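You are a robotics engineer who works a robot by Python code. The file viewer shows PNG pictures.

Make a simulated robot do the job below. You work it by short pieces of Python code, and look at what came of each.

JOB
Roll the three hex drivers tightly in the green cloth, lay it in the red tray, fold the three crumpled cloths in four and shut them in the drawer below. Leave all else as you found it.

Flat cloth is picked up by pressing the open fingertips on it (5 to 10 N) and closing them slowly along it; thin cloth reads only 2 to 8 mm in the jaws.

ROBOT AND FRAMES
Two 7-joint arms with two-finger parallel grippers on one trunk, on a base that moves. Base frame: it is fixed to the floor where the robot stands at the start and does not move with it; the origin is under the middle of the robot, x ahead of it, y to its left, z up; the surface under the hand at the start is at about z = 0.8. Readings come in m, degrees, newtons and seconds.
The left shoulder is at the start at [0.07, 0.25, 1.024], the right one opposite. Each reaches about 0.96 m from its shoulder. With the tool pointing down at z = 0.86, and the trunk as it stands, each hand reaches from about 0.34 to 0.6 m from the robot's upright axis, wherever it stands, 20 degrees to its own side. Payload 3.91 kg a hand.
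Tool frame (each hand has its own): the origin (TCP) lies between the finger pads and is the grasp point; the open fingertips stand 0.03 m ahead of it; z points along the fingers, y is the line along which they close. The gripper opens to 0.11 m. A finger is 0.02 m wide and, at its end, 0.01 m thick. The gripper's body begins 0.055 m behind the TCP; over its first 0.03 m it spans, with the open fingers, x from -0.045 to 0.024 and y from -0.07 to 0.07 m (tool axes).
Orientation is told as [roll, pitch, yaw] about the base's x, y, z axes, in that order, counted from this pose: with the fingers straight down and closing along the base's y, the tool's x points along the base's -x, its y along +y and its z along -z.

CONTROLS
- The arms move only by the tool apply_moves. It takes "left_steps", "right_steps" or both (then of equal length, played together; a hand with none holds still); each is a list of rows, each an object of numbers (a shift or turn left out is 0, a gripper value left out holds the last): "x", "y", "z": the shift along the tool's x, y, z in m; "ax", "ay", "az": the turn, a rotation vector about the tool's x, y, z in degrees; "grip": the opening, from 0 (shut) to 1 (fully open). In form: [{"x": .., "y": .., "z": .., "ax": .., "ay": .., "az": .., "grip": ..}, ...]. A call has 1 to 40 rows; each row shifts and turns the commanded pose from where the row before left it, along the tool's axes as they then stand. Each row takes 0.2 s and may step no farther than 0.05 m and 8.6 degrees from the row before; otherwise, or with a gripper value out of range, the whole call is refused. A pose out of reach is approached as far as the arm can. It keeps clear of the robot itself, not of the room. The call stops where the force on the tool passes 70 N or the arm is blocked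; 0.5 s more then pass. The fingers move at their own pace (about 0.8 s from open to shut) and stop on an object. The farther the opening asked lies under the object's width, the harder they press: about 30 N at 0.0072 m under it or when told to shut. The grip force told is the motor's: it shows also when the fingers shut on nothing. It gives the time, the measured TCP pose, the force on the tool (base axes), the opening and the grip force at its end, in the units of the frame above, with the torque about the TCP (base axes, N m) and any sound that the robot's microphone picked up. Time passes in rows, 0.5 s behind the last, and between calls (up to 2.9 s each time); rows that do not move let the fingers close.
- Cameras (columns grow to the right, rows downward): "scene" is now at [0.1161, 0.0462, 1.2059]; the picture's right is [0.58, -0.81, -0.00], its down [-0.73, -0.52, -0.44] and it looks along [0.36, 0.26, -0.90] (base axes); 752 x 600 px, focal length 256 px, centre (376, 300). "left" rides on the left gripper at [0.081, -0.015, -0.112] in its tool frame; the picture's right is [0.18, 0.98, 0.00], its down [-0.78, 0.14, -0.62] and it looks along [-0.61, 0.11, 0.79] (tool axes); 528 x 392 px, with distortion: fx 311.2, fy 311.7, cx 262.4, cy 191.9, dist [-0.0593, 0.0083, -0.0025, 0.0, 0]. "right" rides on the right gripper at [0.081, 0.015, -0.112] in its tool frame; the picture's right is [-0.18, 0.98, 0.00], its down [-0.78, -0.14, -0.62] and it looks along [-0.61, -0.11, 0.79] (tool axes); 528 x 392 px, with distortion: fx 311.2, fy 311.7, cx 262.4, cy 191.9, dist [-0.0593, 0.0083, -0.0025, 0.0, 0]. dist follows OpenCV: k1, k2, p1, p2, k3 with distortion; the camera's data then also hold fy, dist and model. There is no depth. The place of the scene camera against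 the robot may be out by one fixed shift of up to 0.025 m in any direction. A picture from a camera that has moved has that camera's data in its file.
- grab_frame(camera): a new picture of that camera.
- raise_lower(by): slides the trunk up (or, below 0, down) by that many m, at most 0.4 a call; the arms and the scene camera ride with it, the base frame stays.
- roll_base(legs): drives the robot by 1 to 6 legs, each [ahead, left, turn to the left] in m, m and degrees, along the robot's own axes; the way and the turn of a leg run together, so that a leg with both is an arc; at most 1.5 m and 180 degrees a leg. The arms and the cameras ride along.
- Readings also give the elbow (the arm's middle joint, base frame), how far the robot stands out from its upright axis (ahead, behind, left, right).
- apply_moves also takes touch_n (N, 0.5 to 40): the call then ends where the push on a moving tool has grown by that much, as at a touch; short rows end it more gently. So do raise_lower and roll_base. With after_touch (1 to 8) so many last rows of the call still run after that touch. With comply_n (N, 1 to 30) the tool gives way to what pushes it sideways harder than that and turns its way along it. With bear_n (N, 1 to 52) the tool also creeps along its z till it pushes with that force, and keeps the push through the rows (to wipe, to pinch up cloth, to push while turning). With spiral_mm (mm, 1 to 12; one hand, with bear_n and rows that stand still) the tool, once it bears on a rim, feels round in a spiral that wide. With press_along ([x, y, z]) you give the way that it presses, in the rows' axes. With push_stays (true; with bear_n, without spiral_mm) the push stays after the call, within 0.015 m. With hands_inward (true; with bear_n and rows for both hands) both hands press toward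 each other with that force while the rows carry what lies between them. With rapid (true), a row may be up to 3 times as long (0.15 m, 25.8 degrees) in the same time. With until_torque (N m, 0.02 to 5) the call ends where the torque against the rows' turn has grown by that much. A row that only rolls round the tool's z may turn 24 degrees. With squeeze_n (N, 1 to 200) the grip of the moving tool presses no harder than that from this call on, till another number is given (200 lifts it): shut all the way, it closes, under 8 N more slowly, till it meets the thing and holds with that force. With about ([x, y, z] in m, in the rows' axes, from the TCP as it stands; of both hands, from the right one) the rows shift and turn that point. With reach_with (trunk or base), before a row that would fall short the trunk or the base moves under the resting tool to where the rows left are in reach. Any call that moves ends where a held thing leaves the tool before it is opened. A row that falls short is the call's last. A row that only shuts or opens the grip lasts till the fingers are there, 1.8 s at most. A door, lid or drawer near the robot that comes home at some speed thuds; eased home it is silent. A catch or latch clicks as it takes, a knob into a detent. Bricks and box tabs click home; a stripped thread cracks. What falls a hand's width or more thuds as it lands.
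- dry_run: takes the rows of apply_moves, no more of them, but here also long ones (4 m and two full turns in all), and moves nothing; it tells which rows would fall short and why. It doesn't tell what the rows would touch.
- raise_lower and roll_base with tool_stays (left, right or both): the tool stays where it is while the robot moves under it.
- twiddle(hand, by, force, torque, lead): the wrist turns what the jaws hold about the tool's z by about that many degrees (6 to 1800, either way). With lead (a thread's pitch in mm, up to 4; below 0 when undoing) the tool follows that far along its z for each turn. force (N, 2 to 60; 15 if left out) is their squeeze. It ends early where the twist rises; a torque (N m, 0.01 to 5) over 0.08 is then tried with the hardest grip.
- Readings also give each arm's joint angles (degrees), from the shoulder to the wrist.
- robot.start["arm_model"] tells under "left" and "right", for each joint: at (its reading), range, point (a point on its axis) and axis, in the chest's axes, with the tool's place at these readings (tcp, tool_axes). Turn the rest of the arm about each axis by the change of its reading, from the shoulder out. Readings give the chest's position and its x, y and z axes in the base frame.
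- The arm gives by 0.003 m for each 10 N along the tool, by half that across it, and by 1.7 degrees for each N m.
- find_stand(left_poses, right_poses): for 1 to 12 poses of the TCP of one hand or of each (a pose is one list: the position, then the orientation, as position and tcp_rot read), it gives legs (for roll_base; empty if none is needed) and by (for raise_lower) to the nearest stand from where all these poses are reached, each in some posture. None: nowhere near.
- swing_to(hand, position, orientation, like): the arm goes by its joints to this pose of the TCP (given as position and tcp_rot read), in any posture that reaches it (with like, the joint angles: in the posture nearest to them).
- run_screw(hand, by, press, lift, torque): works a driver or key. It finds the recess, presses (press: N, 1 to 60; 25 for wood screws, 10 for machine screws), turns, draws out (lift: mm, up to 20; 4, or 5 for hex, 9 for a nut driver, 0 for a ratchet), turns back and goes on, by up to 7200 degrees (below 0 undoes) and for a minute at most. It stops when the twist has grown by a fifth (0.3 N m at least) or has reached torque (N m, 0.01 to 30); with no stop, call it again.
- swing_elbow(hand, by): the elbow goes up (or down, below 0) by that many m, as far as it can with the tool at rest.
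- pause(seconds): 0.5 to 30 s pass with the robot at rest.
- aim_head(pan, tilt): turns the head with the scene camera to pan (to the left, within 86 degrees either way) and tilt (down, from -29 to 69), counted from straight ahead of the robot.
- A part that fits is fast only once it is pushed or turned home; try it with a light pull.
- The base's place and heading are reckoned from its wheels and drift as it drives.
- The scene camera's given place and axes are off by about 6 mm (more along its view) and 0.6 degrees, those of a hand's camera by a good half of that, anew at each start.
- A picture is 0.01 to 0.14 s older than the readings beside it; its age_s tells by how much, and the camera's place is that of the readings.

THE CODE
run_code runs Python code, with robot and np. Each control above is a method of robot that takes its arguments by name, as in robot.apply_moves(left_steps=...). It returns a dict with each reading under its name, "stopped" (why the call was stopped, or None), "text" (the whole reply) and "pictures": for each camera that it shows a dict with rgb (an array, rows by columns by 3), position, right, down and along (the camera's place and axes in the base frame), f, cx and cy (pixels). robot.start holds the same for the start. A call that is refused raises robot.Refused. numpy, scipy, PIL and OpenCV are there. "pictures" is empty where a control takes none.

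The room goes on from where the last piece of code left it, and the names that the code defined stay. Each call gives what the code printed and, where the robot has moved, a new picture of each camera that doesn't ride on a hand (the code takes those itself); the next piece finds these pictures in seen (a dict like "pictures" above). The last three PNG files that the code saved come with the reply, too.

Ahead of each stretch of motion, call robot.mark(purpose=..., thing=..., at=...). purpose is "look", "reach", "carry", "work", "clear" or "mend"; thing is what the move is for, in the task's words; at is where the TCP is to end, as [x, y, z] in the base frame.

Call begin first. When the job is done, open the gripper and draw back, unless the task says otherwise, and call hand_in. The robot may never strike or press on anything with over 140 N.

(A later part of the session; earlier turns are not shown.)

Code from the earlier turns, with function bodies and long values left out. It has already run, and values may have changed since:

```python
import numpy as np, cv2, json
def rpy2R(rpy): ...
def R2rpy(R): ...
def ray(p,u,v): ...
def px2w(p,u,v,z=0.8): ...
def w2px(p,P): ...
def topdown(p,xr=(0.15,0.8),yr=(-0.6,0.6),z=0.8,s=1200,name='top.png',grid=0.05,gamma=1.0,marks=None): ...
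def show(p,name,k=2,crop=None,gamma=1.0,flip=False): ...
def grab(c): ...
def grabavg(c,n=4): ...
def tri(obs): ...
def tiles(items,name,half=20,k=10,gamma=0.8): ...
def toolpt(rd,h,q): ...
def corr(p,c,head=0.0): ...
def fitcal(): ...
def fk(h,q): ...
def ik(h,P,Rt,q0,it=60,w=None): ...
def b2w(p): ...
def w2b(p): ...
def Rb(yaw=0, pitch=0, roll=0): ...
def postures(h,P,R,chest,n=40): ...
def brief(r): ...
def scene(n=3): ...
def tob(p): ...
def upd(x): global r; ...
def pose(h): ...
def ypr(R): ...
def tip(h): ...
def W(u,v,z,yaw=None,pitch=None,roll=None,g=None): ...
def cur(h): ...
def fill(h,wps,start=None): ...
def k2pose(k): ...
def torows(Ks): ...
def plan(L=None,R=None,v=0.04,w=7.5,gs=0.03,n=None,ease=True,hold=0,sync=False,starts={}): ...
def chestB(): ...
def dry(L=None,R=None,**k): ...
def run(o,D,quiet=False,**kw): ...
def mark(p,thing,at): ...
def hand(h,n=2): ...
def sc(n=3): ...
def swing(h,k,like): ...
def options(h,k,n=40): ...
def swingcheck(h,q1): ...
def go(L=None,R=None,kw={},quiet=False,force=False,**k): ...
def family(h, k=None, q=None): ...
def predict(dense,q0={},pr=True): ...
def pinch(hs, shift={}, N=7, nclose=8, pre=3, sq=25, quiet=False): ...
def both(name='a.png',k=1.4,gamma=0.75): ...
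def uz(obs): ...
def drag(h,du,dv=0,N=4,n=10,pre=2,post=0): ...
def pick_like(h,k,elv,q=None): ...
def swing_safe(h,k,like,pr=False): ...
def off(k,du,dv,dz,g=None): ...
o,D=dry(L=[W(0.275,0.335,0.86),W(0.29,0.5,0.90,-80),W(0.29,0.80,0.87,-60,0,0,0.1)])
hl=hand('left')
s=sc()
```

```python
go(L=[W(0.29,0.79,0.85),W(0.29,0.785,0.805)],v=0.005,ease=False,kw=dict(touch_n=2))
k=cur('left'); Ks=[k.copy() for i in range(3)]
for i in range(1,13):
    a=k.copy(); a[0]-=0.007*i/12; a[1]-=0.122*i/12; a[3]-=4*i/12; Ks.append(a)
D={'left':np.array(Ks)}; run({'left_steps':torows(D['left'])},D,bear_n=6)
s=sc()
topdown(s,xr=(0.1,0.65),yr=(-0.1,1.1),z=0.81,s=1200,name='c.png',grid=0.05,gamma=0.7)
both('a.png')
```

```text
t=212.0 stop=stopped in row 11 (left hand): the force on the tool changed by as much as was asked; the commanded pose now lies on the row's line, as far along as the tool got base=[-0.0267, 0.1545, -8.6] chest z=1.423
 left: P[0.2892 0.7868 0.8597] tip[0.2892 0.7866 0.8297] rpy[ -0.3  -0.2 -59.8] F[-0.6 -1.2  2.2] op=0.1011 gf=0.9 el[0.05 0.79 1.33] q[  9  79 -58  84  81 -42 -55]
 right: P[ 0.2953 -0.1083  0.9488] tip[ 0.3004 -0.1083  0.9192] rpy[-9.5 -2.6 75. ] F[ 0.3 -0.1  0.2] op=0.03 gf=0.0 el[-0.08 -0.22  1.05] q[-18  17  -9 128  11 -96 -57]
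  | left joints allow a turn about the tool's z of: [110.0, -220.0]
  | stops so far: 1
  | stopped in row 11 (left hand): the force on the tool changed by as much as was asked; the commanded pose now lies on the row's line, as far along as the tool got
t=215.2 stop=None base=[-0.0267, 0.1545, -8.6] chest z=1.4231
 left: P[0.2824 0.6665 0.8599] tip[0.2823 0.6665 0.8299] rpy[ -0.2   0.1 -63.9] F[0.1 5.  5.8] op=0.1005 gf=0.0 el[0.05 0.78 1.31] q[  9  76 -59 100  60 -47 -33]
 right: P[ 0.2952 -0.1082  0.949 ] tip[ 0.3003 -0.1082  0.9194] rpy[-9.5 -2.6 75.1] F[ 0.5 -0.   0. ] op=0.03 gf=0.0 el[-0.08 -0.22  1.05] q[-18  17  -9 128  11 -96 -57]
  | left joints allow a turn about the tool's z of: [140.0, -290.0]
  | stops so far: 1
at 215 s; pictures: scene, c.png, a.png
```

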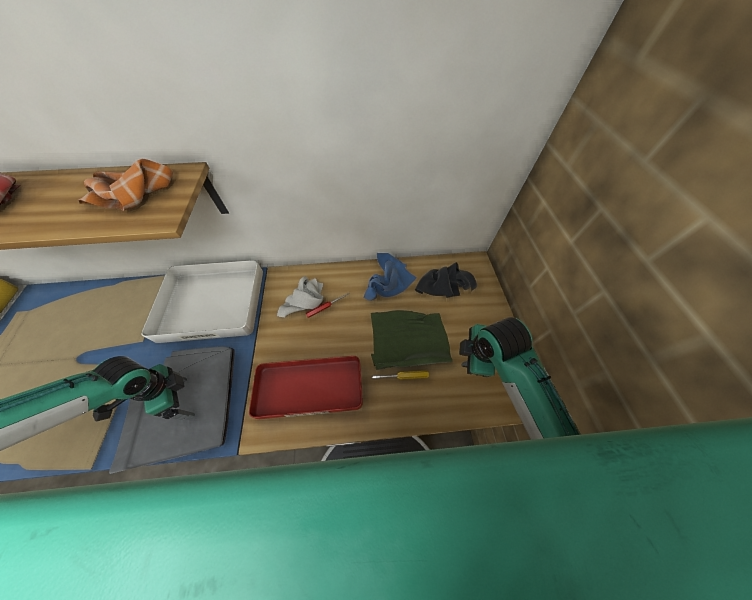

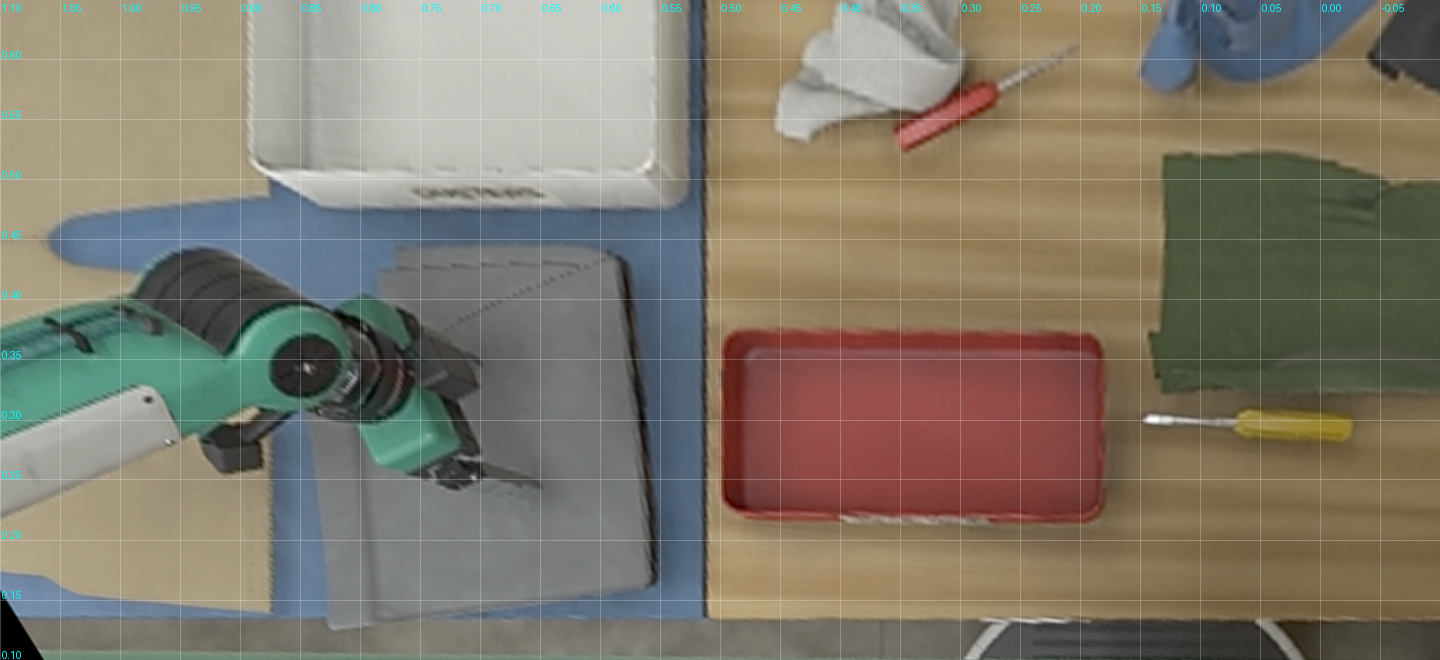

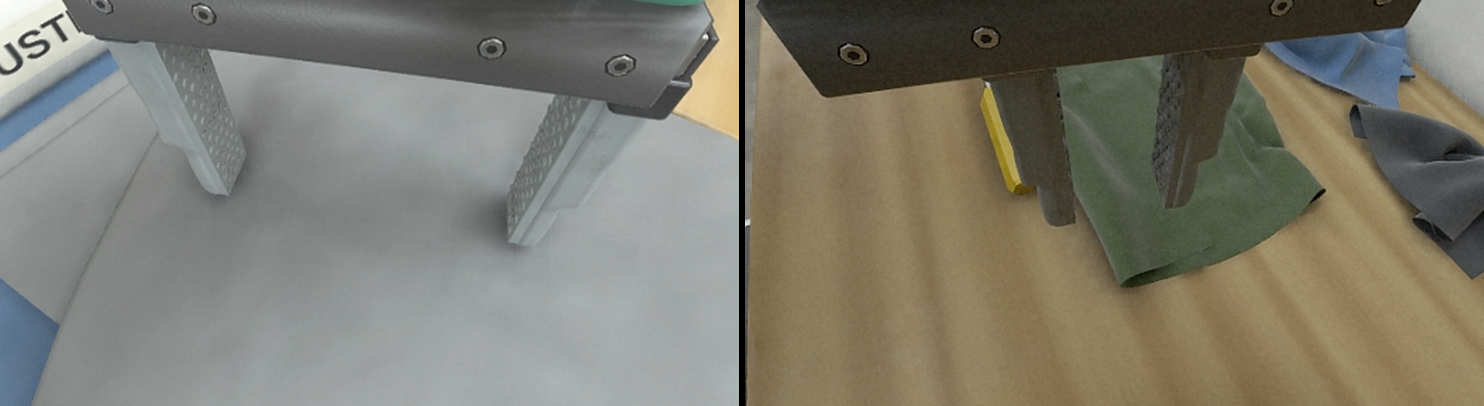

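```python
mark('reach','red and yellow hex drivers',[0.563,0.292,0.802])
o,D=dry(L=[W(0.283,0.66,0.875),W(0.40,0.42,0.91,-63,-5,0,0.05),W(0.553,0.29,0.87,-63,-5,0,0.032)],R=[W(0.295,-0.03,0.89,85,-3,0),W(0.296,0.026,0.845,87.5,0,0,0.032)])
if robot.dry_run(**o)['text'].startswith('every') and not predict(D,pr=False)['bad']: run(o,D)
hl=hand('left'); hr=hand('right')
topdown(hl,xr=(0.5,0.64),yr=(0.19,0.38),z=0.811,s=3600,name='a.png',grid=0.01)
topdown(hr,xr=(0.26,0.44),yr=(-0.07,0.15),z=0.811,s=3600,name='b.png',grid=0.01,gamma=0.7)
both('c.png')
```

```text
15 rows: every row is in reach
 model left err 0.0 elbow v 0.54 0.79 zmin 1.14 j6 84 end [0.26 0.54 1.14] [ 40.  23. -61.  78.  41. -81. -18.]
 model right err 0.0002 elbow v -0.22 -0.15 zmin 1.03 j6 102 end [-0.03 -0.15  1.03] [ -9.   8. -27. 111.   3. -99. -59.]
  shelf distance 0.167
t=219.4 stop=None base=[-0.0267, 0.1545, -8.6] chest z=1.4236
 left: P[0.5497 0.2888 0.8997] tip[0.5526 0.2887 0.8698] rpy[  4.8  -2.5 -63.1] F[-0.1 -0.2 -0.4] op=0.0321 gf=0.1 el[0.26 0.54 1.14] q[ 39  23 -60  79  40 -81 -17]
 right: P[0.2959 0.0245 0.8742] tip[0.296  0.0246 0.8442] rpy[-0.1 -0.2 87.3] F[ 0.1  0.2 -0.1] op=0.033 gf=0.0 el[-0.03 -0.15  1.03] q[-10   9 -27 111   4 -98 -58]
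  | left joints allow a turn about the tool's z of: [170.0, -220.0]
  | right joints allow a turn about the tool's z of: [60.0, -200.0]
  | stops so far: 1
at 219 s; pictures: scene, a.png, b.png, c.png
```

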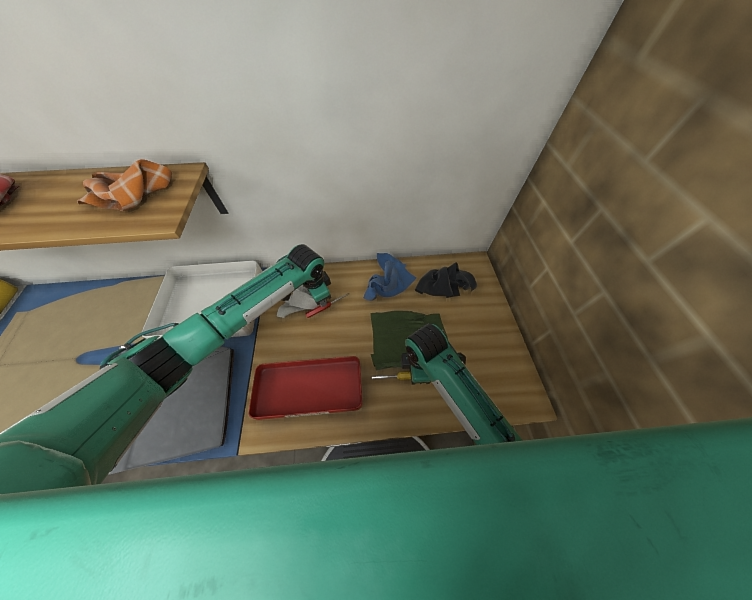

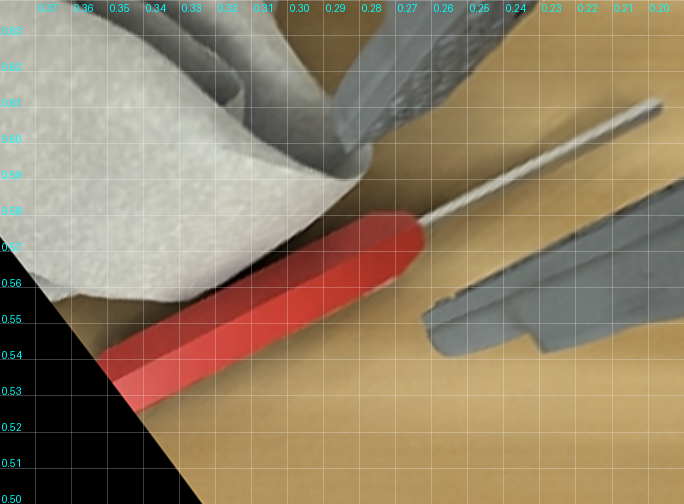

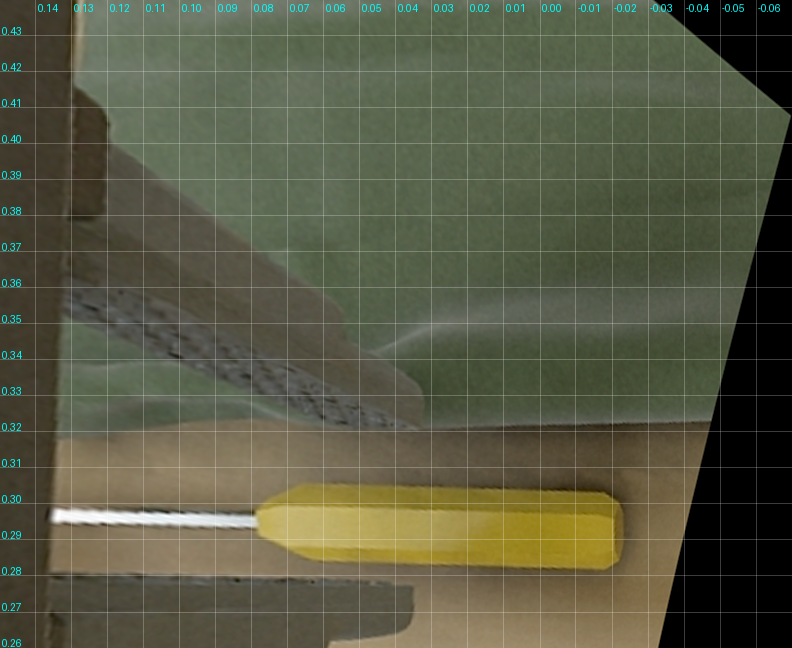

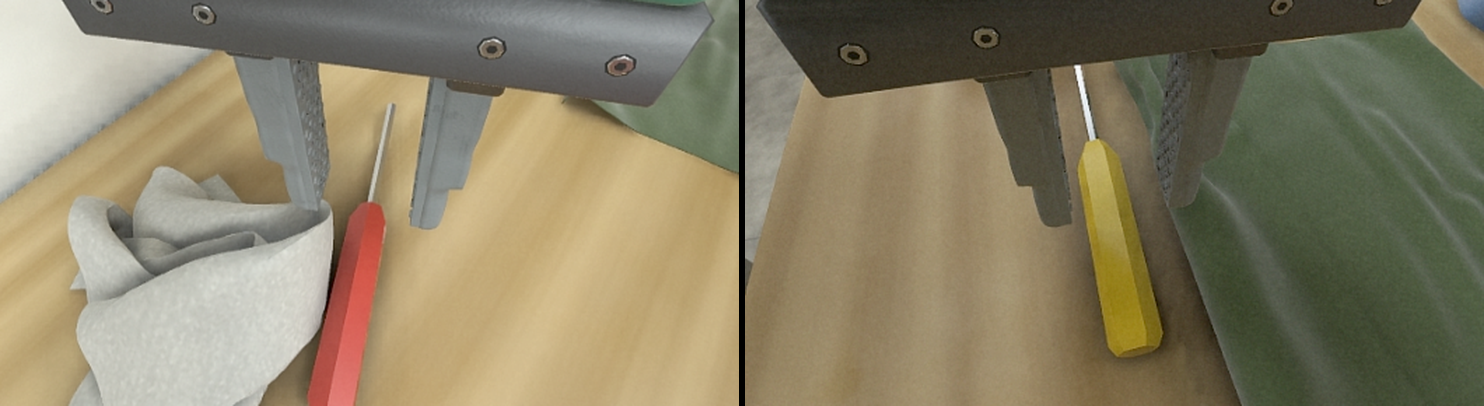

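```python
go(L=[W(0.575,0.25,0.845,-63,-2,0,0.028),W(0.586,0.245,0.815,-63,0,0,0.028),W(0.582,0.253,0.805),W(0.5655,0.2855,0.804)],R=[W(0.2943,0.035,0.82,88.5,0,0,0.029),W(0.2943,0.035,0.8035)],v=0.012)
mark('work','red and yellow hex drivers',[0.5655,0.2855,0.804])
go(L=[W(None,None,None,g=0.0)],R=[W(None,None,None,g=0.0)],n=3,hold=2,ease=False,kw=dict(squeeze_n=20))
both('a.png')
```

```text
t=222.6 stop=None base=[-0.0267, 0.1545, -8.6] chest z=1.4234
 left: P[0.5656 0.2853 0.8334] tip[0.5655 0.2852 0.8034] rpy[ -0.3   0.  -63. ] F[-0.2 -0.1 -0.4] op=0.0291 gf=0.1 el[0.28 0.49 1.13] q[ 40  16 -61  61  44 -75 -25]
 right: P[0.2949 0.0345 0.8332] tip[0.2948 0.0343 0.8032] rpy[ 0.2  0.4 88.8] F[ 0.2  0.2 -0.2] op=0.03 gf=0.1 el[-0.03 -0.15  1.03] q[ -9   8 -29 104   3 -93 -59]
  | left joints allow a turn about the tool's z of: [160.0, -230.0]
  | right joints allow a turn about the tool's z of: [60.0, -200.0]
  | stops so far: 1
t=224.0 stop=None base=[-0.0267, 0.1545, -8.6] chest z=1.4234
 left: P[0.5658 0.2849 0.8344] tip[0.5658 0.2848 0.8044] rpy[ -0.2  -0.1 -63. ] F[-0.1  0.3  2.1] op=0.0201 gf=17.3 el[0.28 0.49 1.13] q[ 40  16 -61  61  44 -75 -24]
 right: P[0.2946 0.0348 0.8339] tip[0.2943 0.0346 0.8039] rpy[ 0.4  0.4 88.8] F[ 0.2  0.2 -0.3] op=0.0198 gf=17.2 el[-0.03 -0.15  1.03] q[ -9   8 -29 104   3 -93 -58]
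  | left joints allow a turn about the tool's z of: [160.0, -230.0]
  | right joints allow a turn about the tool's z of: [60.0, -200.0]
  | stops so far: 1
at 224 s; pictures: scene, a.png
```

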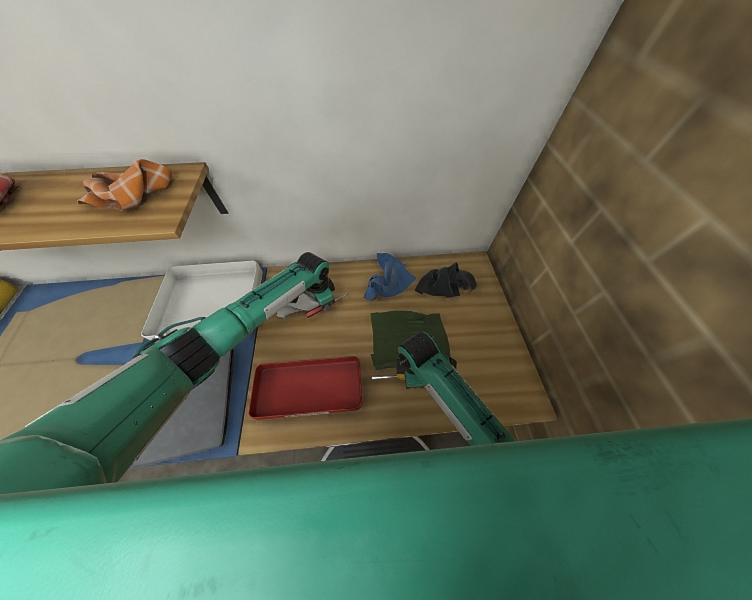

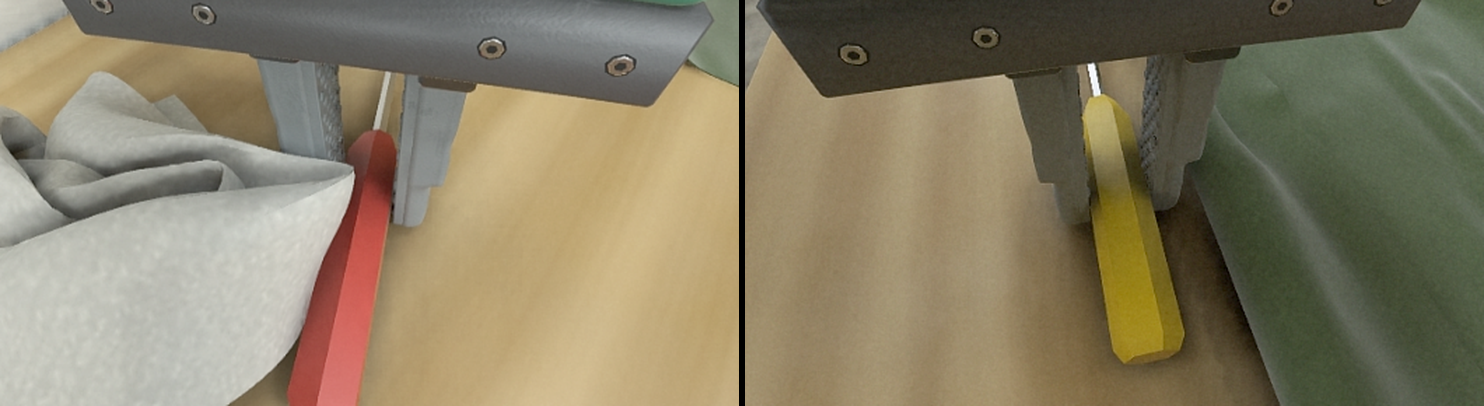

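```python
mark('carry','yellow hex driver',[0.386,0.032,0.805])
o,D=dry(L=[W(0.545,0.272,0.812),W(0.50,0.29,0.88,-75),W(0.46,0.30,0.89,-90)],R=[W(0.296,0.034,0.85,80),W(0.34,0.02,0.875,0),W(0.38,0.03,0.86,-80),W(0.386,0.032,0.83,-90)],w=8)
if robot.dry_run(**o)['text'].startswith('every') and not predict(D,pr=False)['bad']: run(o,D)
hr=hand('right')
topdown(hr,xr=(0.3,0.46),yr=(-0.12,0.14),z=0.803,s=3600,name='b.png',grid=0.01,gamma=0.7)
both('c.png')
```

```text
24 rows: every row is in reach
 model left err 0.0002 elbow v 0.49 0.59 zmin 1.13 j6 86 end [0.24 0.59 1.15] [ 37.  32. -66.  95.  47. -85. -35.]
 model right err 0.0001 elbow v -0.15 0.05 zmin 1.03 j6 103 end [0.02 0.05 1.05] [ -3. -22.   1.  97. -22. -93.  87.]
  shelf distance 0.173
t=229.4 stop=None base=[-0.0267, 0.1545, -8.6] chest z=1.4226
 left: P[0.4595 0.3011 0.9191] tip[0.4593 0.3011 0.8891] rpy[ -0.3  -0.1 -90.1] F[-0.1 -0.5 -0.6] op=0.0198 gf=17.5 el[0.24 0.6  1.15] q[ 37  32 -66  96  47 -86 -35]
 right: P[0.385  0.0322 0.8602] tip[0.385  0.0321 0.8302] rpy[ -0.1  -0.3 -89.8] F[-0.   0.2 -0.5] op=0.0198 gf=17.2 el[ 0.02 -0.03  1.03] q[ -3  -9 -11  98 -10 -97 100]
  | left joints allow a turn about the tool's z of: [150.0, -250.0]
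  | right joints allow a turn about the tool's z of: [0.0, -360.0]
  | stops so far: 1
at 229 s; pictures: scene, b.png, c.png
```

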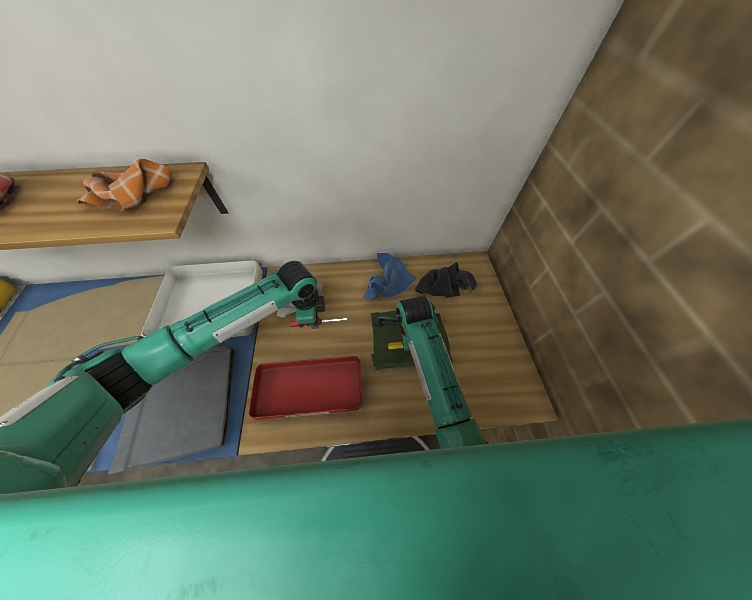

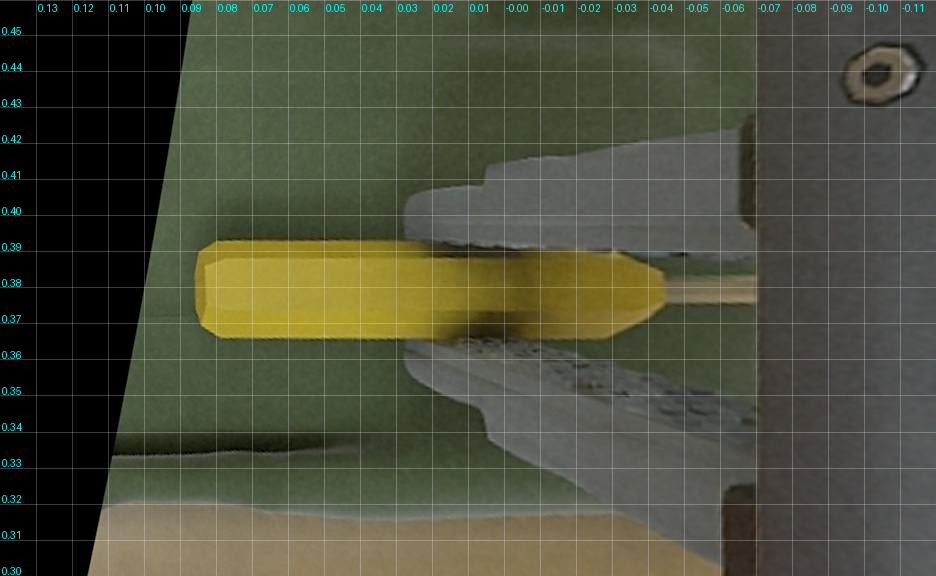

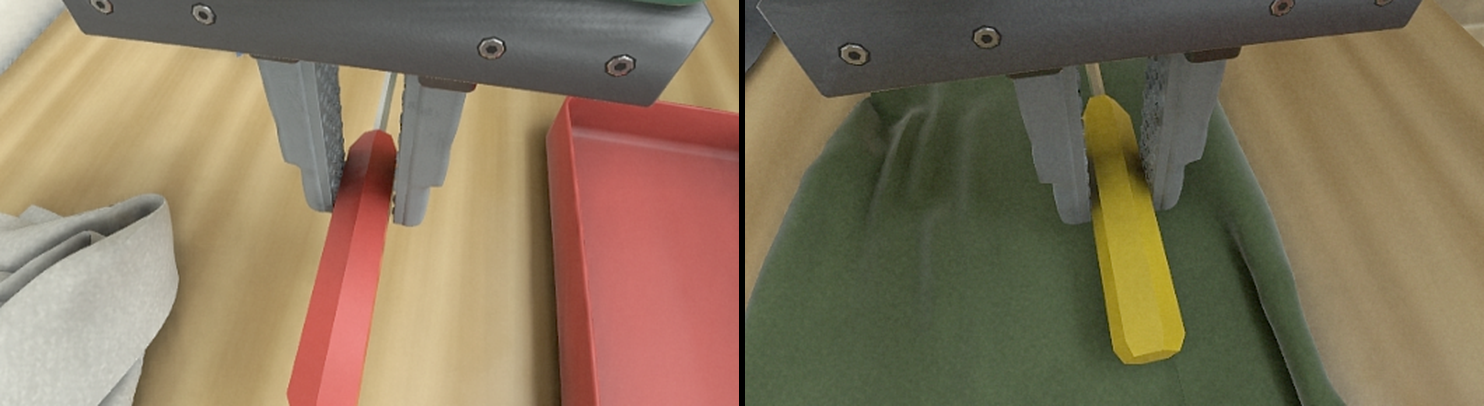

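```python
go(R=[W(0.384,0.032,0.812),W(0.384,0.032,0.80)],v=0.005,ease=False,kw=dict(touch_n=2.5),quiet=True)
mark('clear','yellow hex driver',[0.30,-0.16,0.89])
go(R=[W(None,None,None,g=0.03)],n=2,hold=1,ease=False,quiet=True)
mark('carry','red hex driver',[0.423,0.019,0.805])
go(L=[W(0.455,0.29,0.89),W(0.43,0.13,0.88),W(0.423,0.019,0.865),W(0.423,0.019,0.825)],R=[W(0.384,0.03,0.85),W(0.32,-0.10,0.89,-88,-5),W(0.28,-0.17,0.89,-85,-8),W(0.28,-0.17,0.89)],sync=True)
go(L=[W(0.423,0.019,0.80)],v=0.005,ease=False,kw=dict(touch_n=2.5),quiet=True)
hl=hand('left')
topdown(hl,xr=(0.3,0.48),yr=(-0.12,0.14),z=0.812,s=3600,name='b.png',grid=0.01,gamma=0.7)
```

```text
t=231.4 stop=stopped in row 7 (right hand): the force on the tool changed by as much as was asked; the commanded pose now lies on the row's line, as far along as the tool got base=[-0.0267, 0.1545, -8.6] chest z=1.4225
 left: P[0.4597 0.3009 0.919 ] tip[0.4595 0.3009 0.889 ] rpy[ -0.4  -0.1 -90.1] F[ 0.  -0.3 -0.5] op=0.0198 gf=17.7 el[0.24 0.6  1.15] q[ 37  32 -66  96  47 -86 -35]
 right: P[0.3845 0.0318 0.8348] tip[0.3844 0.0316 0.8048] rpy[ -0.2  -0.3 -90.3] F[ 0.2  0.  -0.5] op=0.0198 gf=17.6 el[ 0.02 -0.03  1.03] q[ -3  -9 -11  94 -10 -93 100]
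  | right joints allow a turn about the tool's z of: [0.0, -360.0]
  | stops so far: 1
  | stopped in row 7 (right hand): the force on the tool changed by as much as was asked; the commanded pose now lies on the row's line, as far along as the tool got
t=235.6 stop=None base=[-0.0267, 0.1545, -8.6] chest z=1.4232
 left: P[0.4231 0.0177 0.8548] tip[0.4229 0.0177 0.8248] rpy[ -0.3   0.  -90.1] F[ 0.3 -0.4 -0.6] op=0.0198 gf=17.6 el[0.26 0.35 1.11] q[ 37  -5 -74  65  35 -82 -24]
 right: P[ 0.2759 -0.1725  0.9183] tip[ 0.2802 -0.1726  0.8886] rpy[  8.1  -0.9 -84.8] F[ 0.3  0.  -0.4] op=0.03 gf=0.0 el[-0.12 -0.15  1.05] q[-23   7   8 124  10 -94  82]
  | left joints allow a turn about the tool's z of: [160.0, -90.0]
  | right joints allow a turn about the tool's z of: [40.0, -330.0]
  | stops so far: 1
t=237.3 stop=stopped in row 5 (left hand): the force on the tool changed by as much as was asked; the commanded pose now lies on the row's line, as far along as the tool got base=[-0.0267, 0.1545, -8.6] chest z=1.4231
 left: P[0.4241 0.0198 0.8356] tip[0.424  0.0198 0.8056] rpy[ -0.3   0.  -90.1] F[ 0.1 -0.4  0.2] op=0.0198 gf=17.6 el[0.26 0.34 1.11] q[ 37  -5 -75  62  35 -80 -25]
 right: P[ 0.2762 -0.172   0.9183] tip[ 0.2805 -0.172   0.8886] rpy[  8.2  -0.9 -84.8] F[0.4 0.1 0.1] op=0.03 gf=0.1 el[-0.12 -0.15  1.05] q[-23   7   8 124  10 -94  82]
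  | left joints allow a turn about the tool's z of: [160.0, -80.0]
  | stops so far: 1
  | stopped in row 5 (left hand): the force on the tool changed by as much as was asked; the commanded pose now lies on the row's line, as far along as the tool got
at 237 s; pictures: scene, b.png
```

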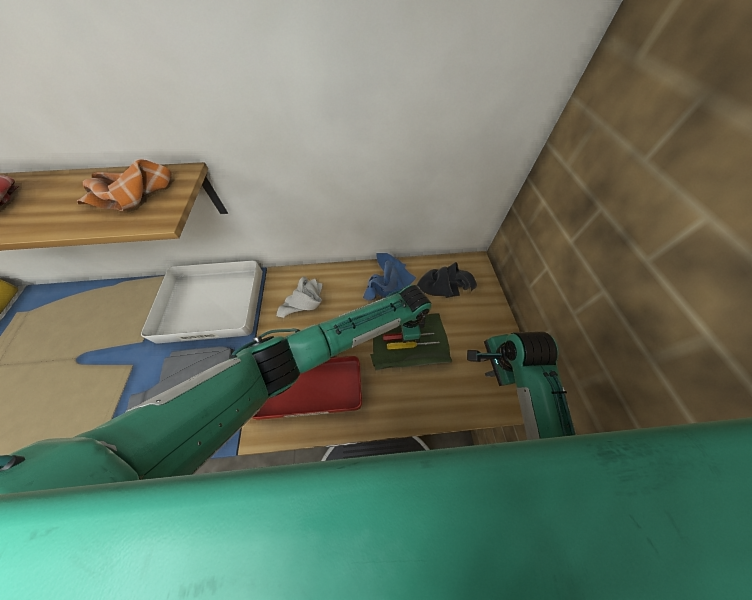

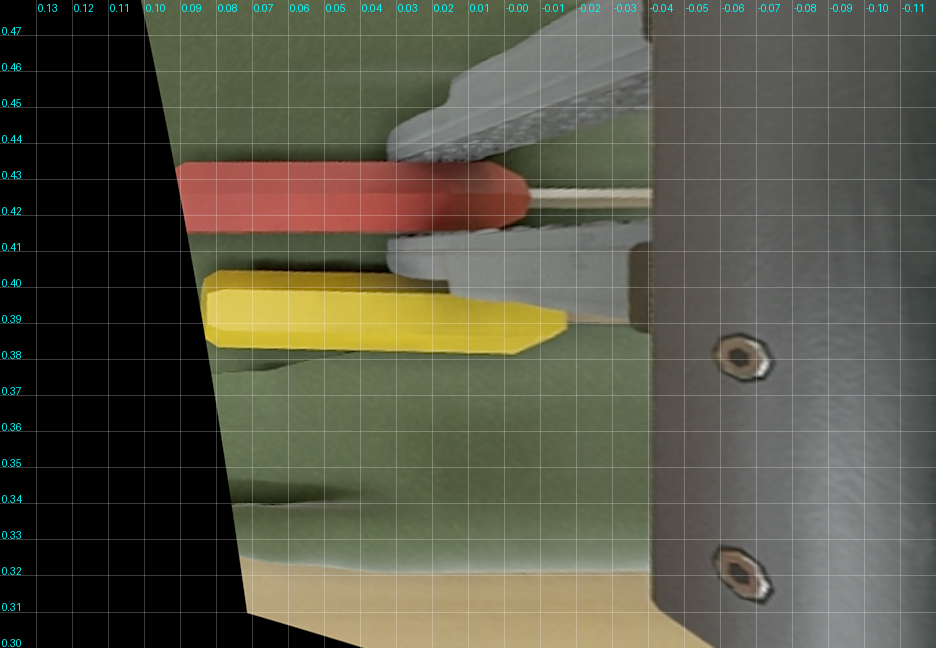

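```python
mark('clear','red hex driver',[0.424,0.02,0.84])
go(L=[W(0.4255,None,None,g=0.025)],n=2,hold=1,ease=False,quiet=True,kw=dict(squeeze_n=200))
mark('reach','blue hex driver under the flap',[0.343,-0.005,0.823])
go(L=[W(0.4255,0.02,0.835),W(0.36,0.0,0.845,g=0.01),W(0.343,-0.005,0.831,g=0.004)],v=0.02,quiet=True)
go(L=[W(0.343,-0.005,0.818)],v=0.003,ease=False,kw=dict(touch_n=2))
mark('work','blue hex driver under the flap',[0.305,-0.005,0.823])
drag('left',-0.038,n=6,pre=1,N=3)
mark('reach','red and yellow hex drivers',[0.41,0.04,0.805])
go(L=[W(0.305,-0.005,0.838),W(0.37,0.03,0.855,g=0.05),W(0.41,0.04,0.84,g=0.075)],v=0.02,gs=0.025)
hl=hand('left'); hr=hand('right')
topdown(hl,xr=(0.28,0.48),yr=(-0.12,0.14),z=0.803,s=3600,name='b.png',grid=0.01,gamma=0.7)
both('a.png')
```

```text
t=241.7 stop=stopped in row 5 (left hand): the force on the tool changed by as much as was asked; the commanded pose now lies on the row's line, as far along as the tool got base=[-0.0267, 0.1545, -8.6] chest z=1.4232
 left: P[ 0.3433 -0.0051  0.8543] tip[ 0.3431 -0.005   0.8243] rpy[ -0.4   0.2 -90. ] F[ 0.1 -0.5  0.4] op=0.003 gf=0.0 el[0.23 0.35 1.09] q[ 32  -5 -78  74  30 -86 -16]
 right: P[ 0.2761 -0.1721  0.9183] tip[ 0.2804 -0.1722  0.8886] rpy[  8.2  -0.9 -84.8] F[ 0.4  0.3 -0.1] op=0.03 gf=0.0 el[-0.12 -0.15  1.05] q[-23   7   8 124  10 -94  82]
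  | left joints allow a turn about the tool's z of: [180.0, -60.0]
  | stops so far: 1
  | stopped in row 5 (left hand): the force on the tool changed by as much as was asked; the commanded pose now lies on the row's line, as far along as the tool got
t=243.5 stop=None base=[-0.0267, 0.1545, -8.6] chest z=1.423
 left: P[ 0.3057 -0.0052  0.8544] tip[ 0.3055 -0.0051  0.8244] rpy[ -0.3   0.1 -90. ] F[ 0.3 -0.5  4.7] op=0.003 gf=0.0 el[0.21 0.35 1.08] q[ 29  -4 -80  78  28 -88 -13]
 right: P[ 0.2758 -0.1719  0.9185] tip[ 0.2801 -0.172   0.8888] rpy[  8.2  -0.9 -84.8] F[ 0.2  0.3 -0.3] op=0.03 gf=0.0 el[-0.12 -0.15  1.05] q[-23   7   8 124  10 -94  82]
  | left joints allow a turn about the tool's z of: [190.0, -70.0]
  | stops so far: 1
t=245.8 stop=None base=[-0.0267, 0.1545, -8.6] chest z=1.4232
 left: P[0.4099 0.0405 0.8686] tip[0.4097 0.0405 0.8386] rpy[ -0.5   0.  -90.1] F[ 0.1 -0.5 -0.2] op=0.0753 gf=0.1 el[0.26 0.38 1.1 ] q[ 36   0 -73  73  34 -86 -23]
 right: P[ 0.2762 -0.172   0.9184] tip[ 0.2805 -0.172   0.8887] rpy[  8.2  -0.9 -84.8] F[ 0.5  0.2 -0.3] op=0.03 gf=0.1 el[-0.12 -0.15  1.05] q[-23   7   8 124  10 -94  82]
  | left joints allow a turn about the tool's z of: [170.0, -100.0]
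  | stops so far: 1
at 246 s; pictures: scene, b.png, a.png
```

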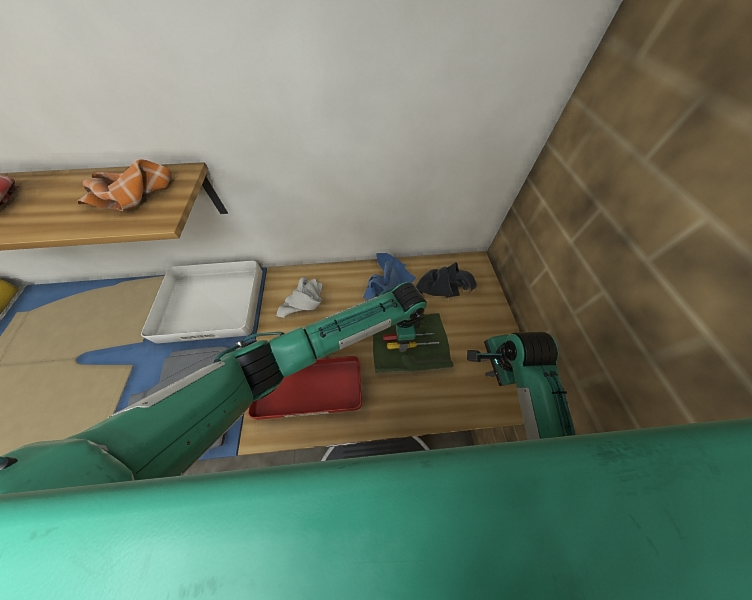

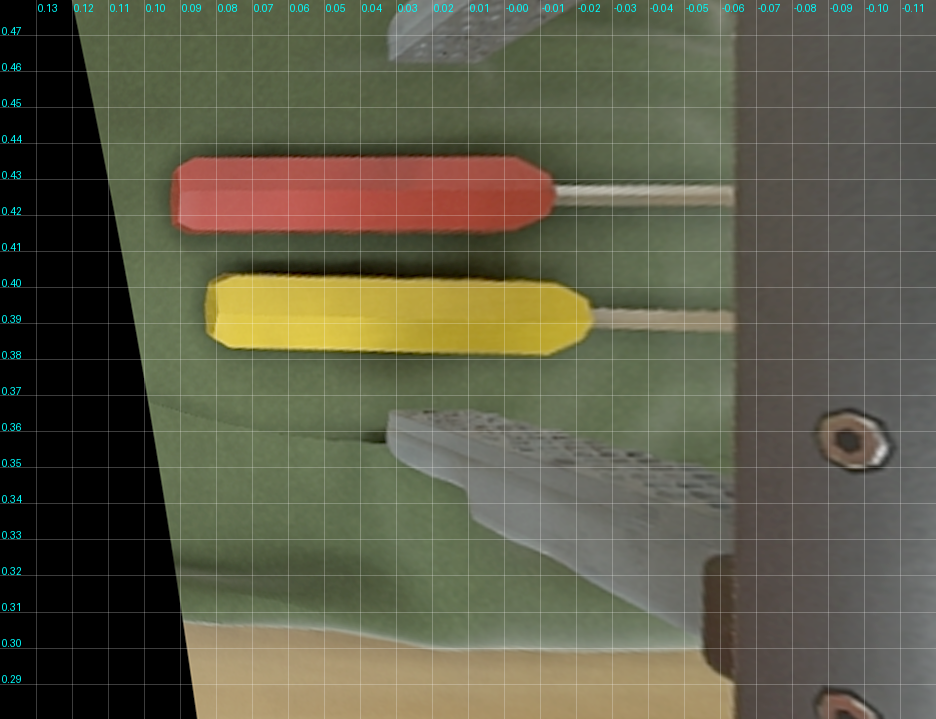

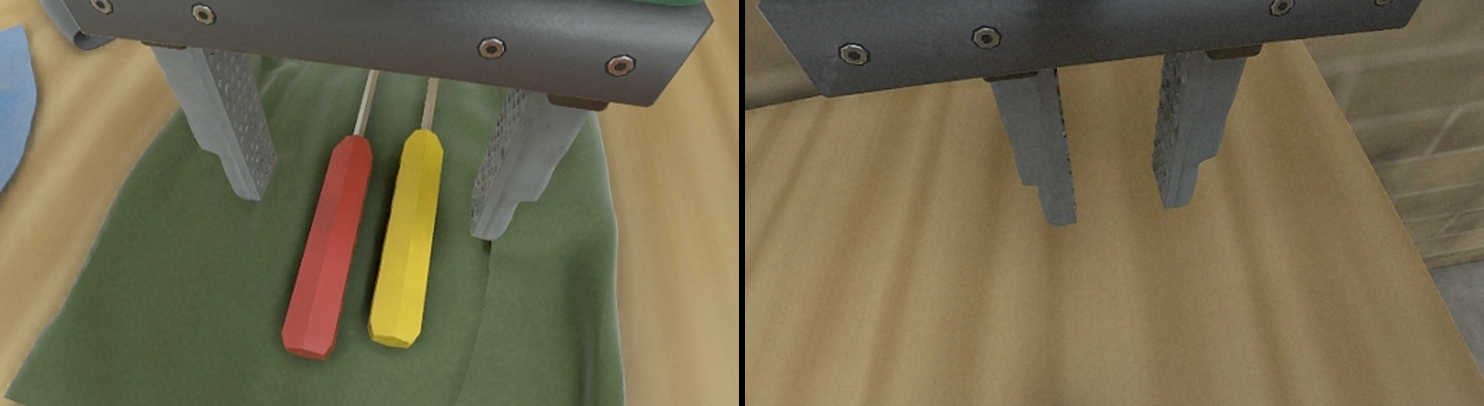

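```python
mark('mend','yellow hex driver',[0.367,0.038,0.805])
go(L=[W(0.394,0.031,0.835,g=0.03),W(0.391,0.03,0.826,g=0.025),W(0.391,0.03,0.806)],v=0.012,gs=0.022,quiet=True)
go(L=[W(0.392,0.03,0.806,g=0.012)],n=2,hold=1,ease=False,quiet=True)
go(L=[W(0.388,0.031,0.812),W(0.37,0.037,0.812),W(0.367,0.038,0.8065)],v=0.008,quiet=True)
go(L=[W(None,None,None,g=0.026)],n=2,hold=1,ease=False,quiet=True)
mark('mend','red hex driver',[0.3775,0.04,0.806])
go(L=[W(0.368,0.038,0.832),W(0.396,0.04,0.834,g=0.09),W(0.398,0.04,0.807)],v=0.015,gs=0.025,quiet=True)
go(L=[W(0.3775,0.04,0.807,g=0.041)],n=9,ease=False,hold=1)
hl=hand('left')
topdown(hl,xr=(0.28,0.48),yr=(-0.12,0.14),z=0.811,s=3600,name='b.png',grid=0.01,gamma=0.7)
```

```text
t=255.3 stop=None base=[-0.0267, 0.1545, -8.6] chest z=1.4237
 left: P[0.3782 0.04   0.8371] tip[0.378  0.0401 0.8071] rpy[ -0.3   0.1 -90.1] F[ 0.3 -0.7 -0.7] op=0.0414 gf=1.4 el[0.24 0.38 1.09] q[ 32   0 -76  73  32 -83 -21]
 right: P[ 0.2762 -0.172   0.9183] tip[ 0.2805 -0.172   0.8886] rpy[  8.2  -0.9 -84.8] F[ 0.3  0.2 -0.2] op=0.03 gf=0.1 el[-0.12 -0.15  1.05] q[-23   7   8 124  10 -94  82]
  | left joints allow a turn about the tool's z of: [170.0, -100.0]
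  | stops so far: 1
at 255 s; pictures: scene, b.png
```

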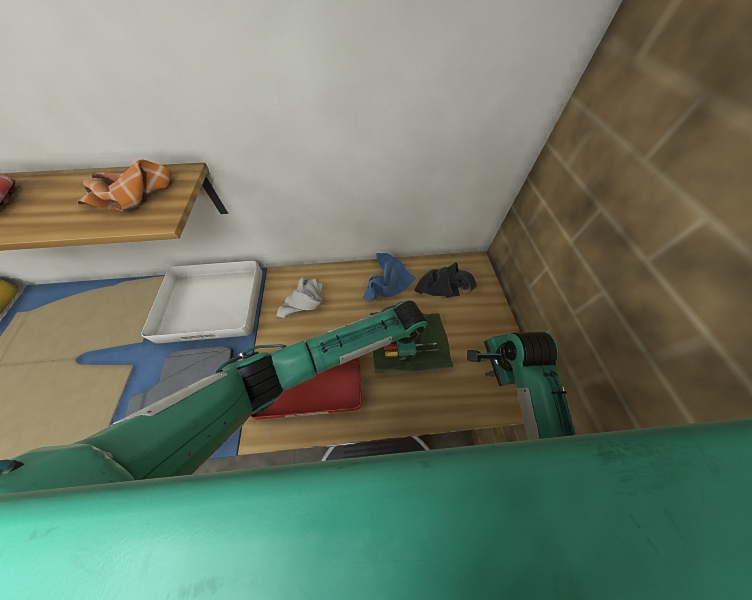

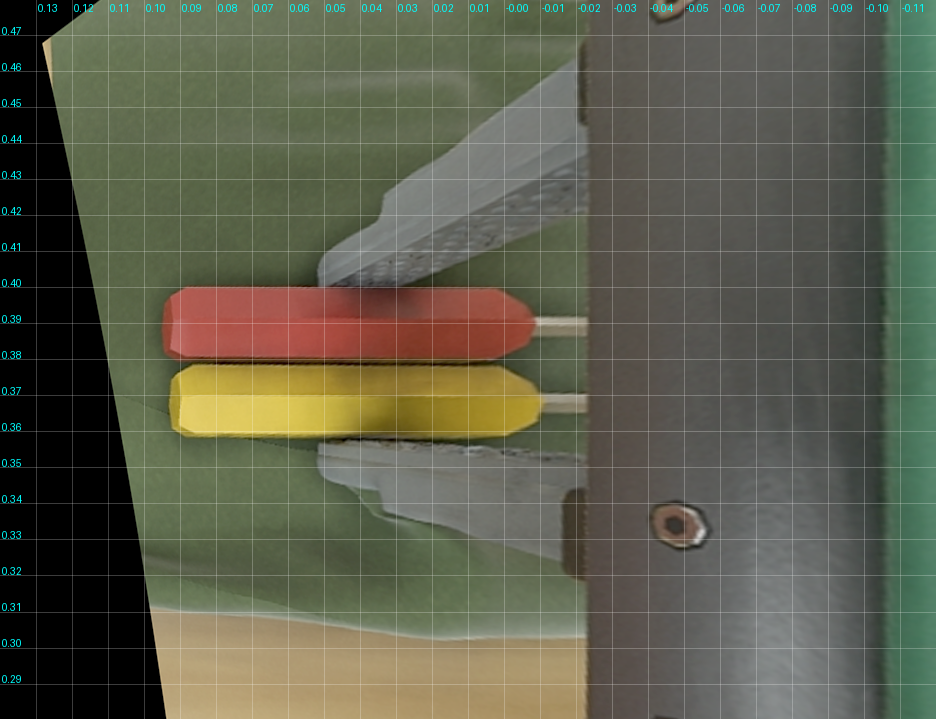

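```python
mark('clear','red and yellow hex drivers',[0.41,0.22,0.87])
go(L=[W(None,None,None,g=0.05)],n=2,ease=False,quiet=True)
mark('reach','blue hex driver in the green cloth',[0.3155,-0.025,0.808])
go(L=[W(0.378,0.042,0.845),W(0.40,0.15,0.885,-90,0,-12,0.09),W(0.41,0.22,0.875,-90,0,-25,0.11)],R=[W(0.282,-0.17,0.888),W(0.295,-0.09,0.875,-88,-12),W(0.308,-0.025,0.84,-90,-15,0,0.04)],sync=True)
hr=hand('right')
topdown(hr,xr=(0.28,0.44),yr=(-0.12,0.1),z=0.812,s=3600,name='b.png',grid=0.01,gamma=0.6)
both('a.png')
```

```text
t=258.7 stop=None base=[-0.0267, 0.1546, -8.6] chest z=1.4233
 left: P[0.4101 0.2331 0.9015] tip[0.4103 0.2204 0.8743] rpy[  0.3 -25.  -90.2] F[-0.3 -0.2  0. ] op=0.1101 gf=0.1 el[0.18 0.6  1.12] q[ 26  33 -59  99  54 -66 -41]
 right: P[ 0.2997 -0.0248  0.8694] tip[ 0.3075 -0.0249  0.8404] rpy[ 15.   -0.2 -89.8] F[0.7 0.3 0.1] op=0.0402 gf=0.1 el[-0.12 -0.05  1.05] q[-23  -6  -8 116 -10 -78  94]
  | left joints allow a turn about the tool's z of: [180.0, -250.0]
  | right joints allow a turn about the tool's z of: [0.0, -360.0]
  | stops so far: 1
at 259 s; pictures: scene, b.png, a.png
```

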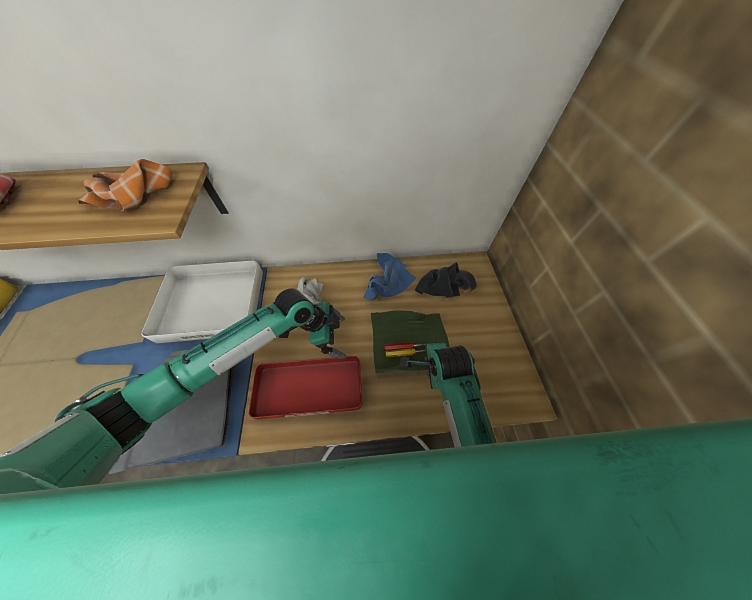

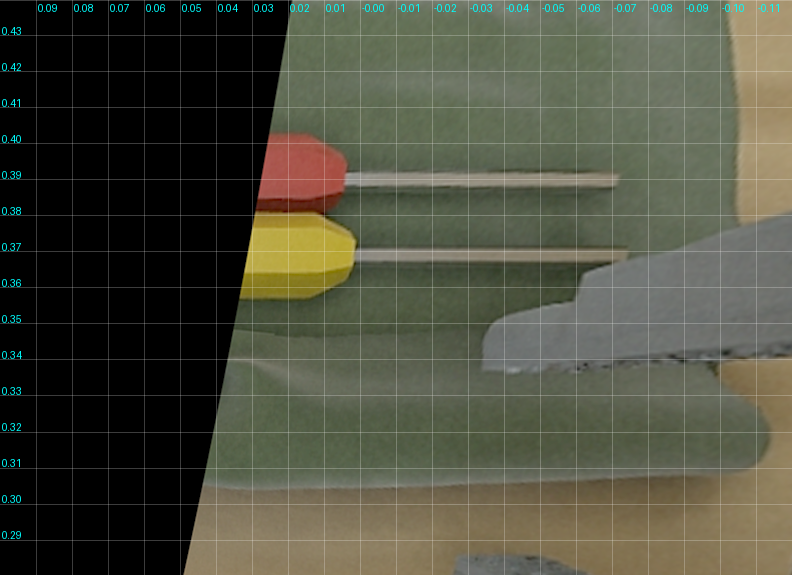

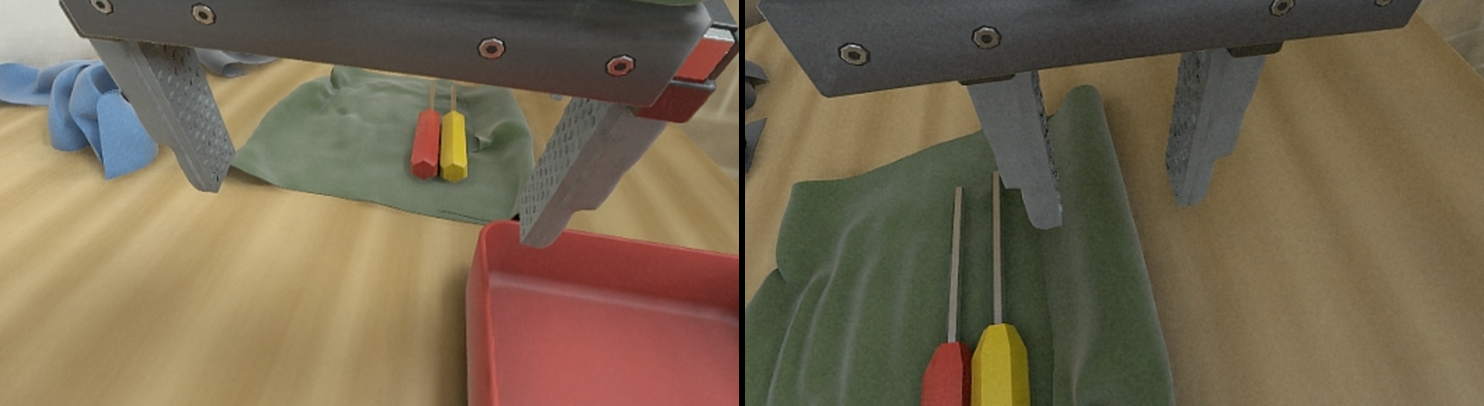

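```python
import inspect
p=sc()
topdown(p,(0.2,0.62),(-0.2,0.25),0.803,name='a.png') if False else None
print(cur('left'),cur('right'))
```

```text
[  0.41026184   0.22040325   0.87431114 -90.08078174  -0.23775168
 -25.00062644   0.11      ] [ 3.07467218e-01 -2.48814472e-02  8.40422402e-01 -8.97550503e+01
 -1.50006514e+01 -1.41420036e-01  4.00000000e-02]
at 259 s; pictures: none, as the robot has not moved
```

```python
p=sc()
topdown(p,(0.2,0.62),(-0.2,0.25),0.803,s=1800,name='b.png',gamma=0.7)
both('a.png')
show(p,'c.png',k=1.5)
```

```text
at 259 s; pictures: b.png, a.png, c.png
```

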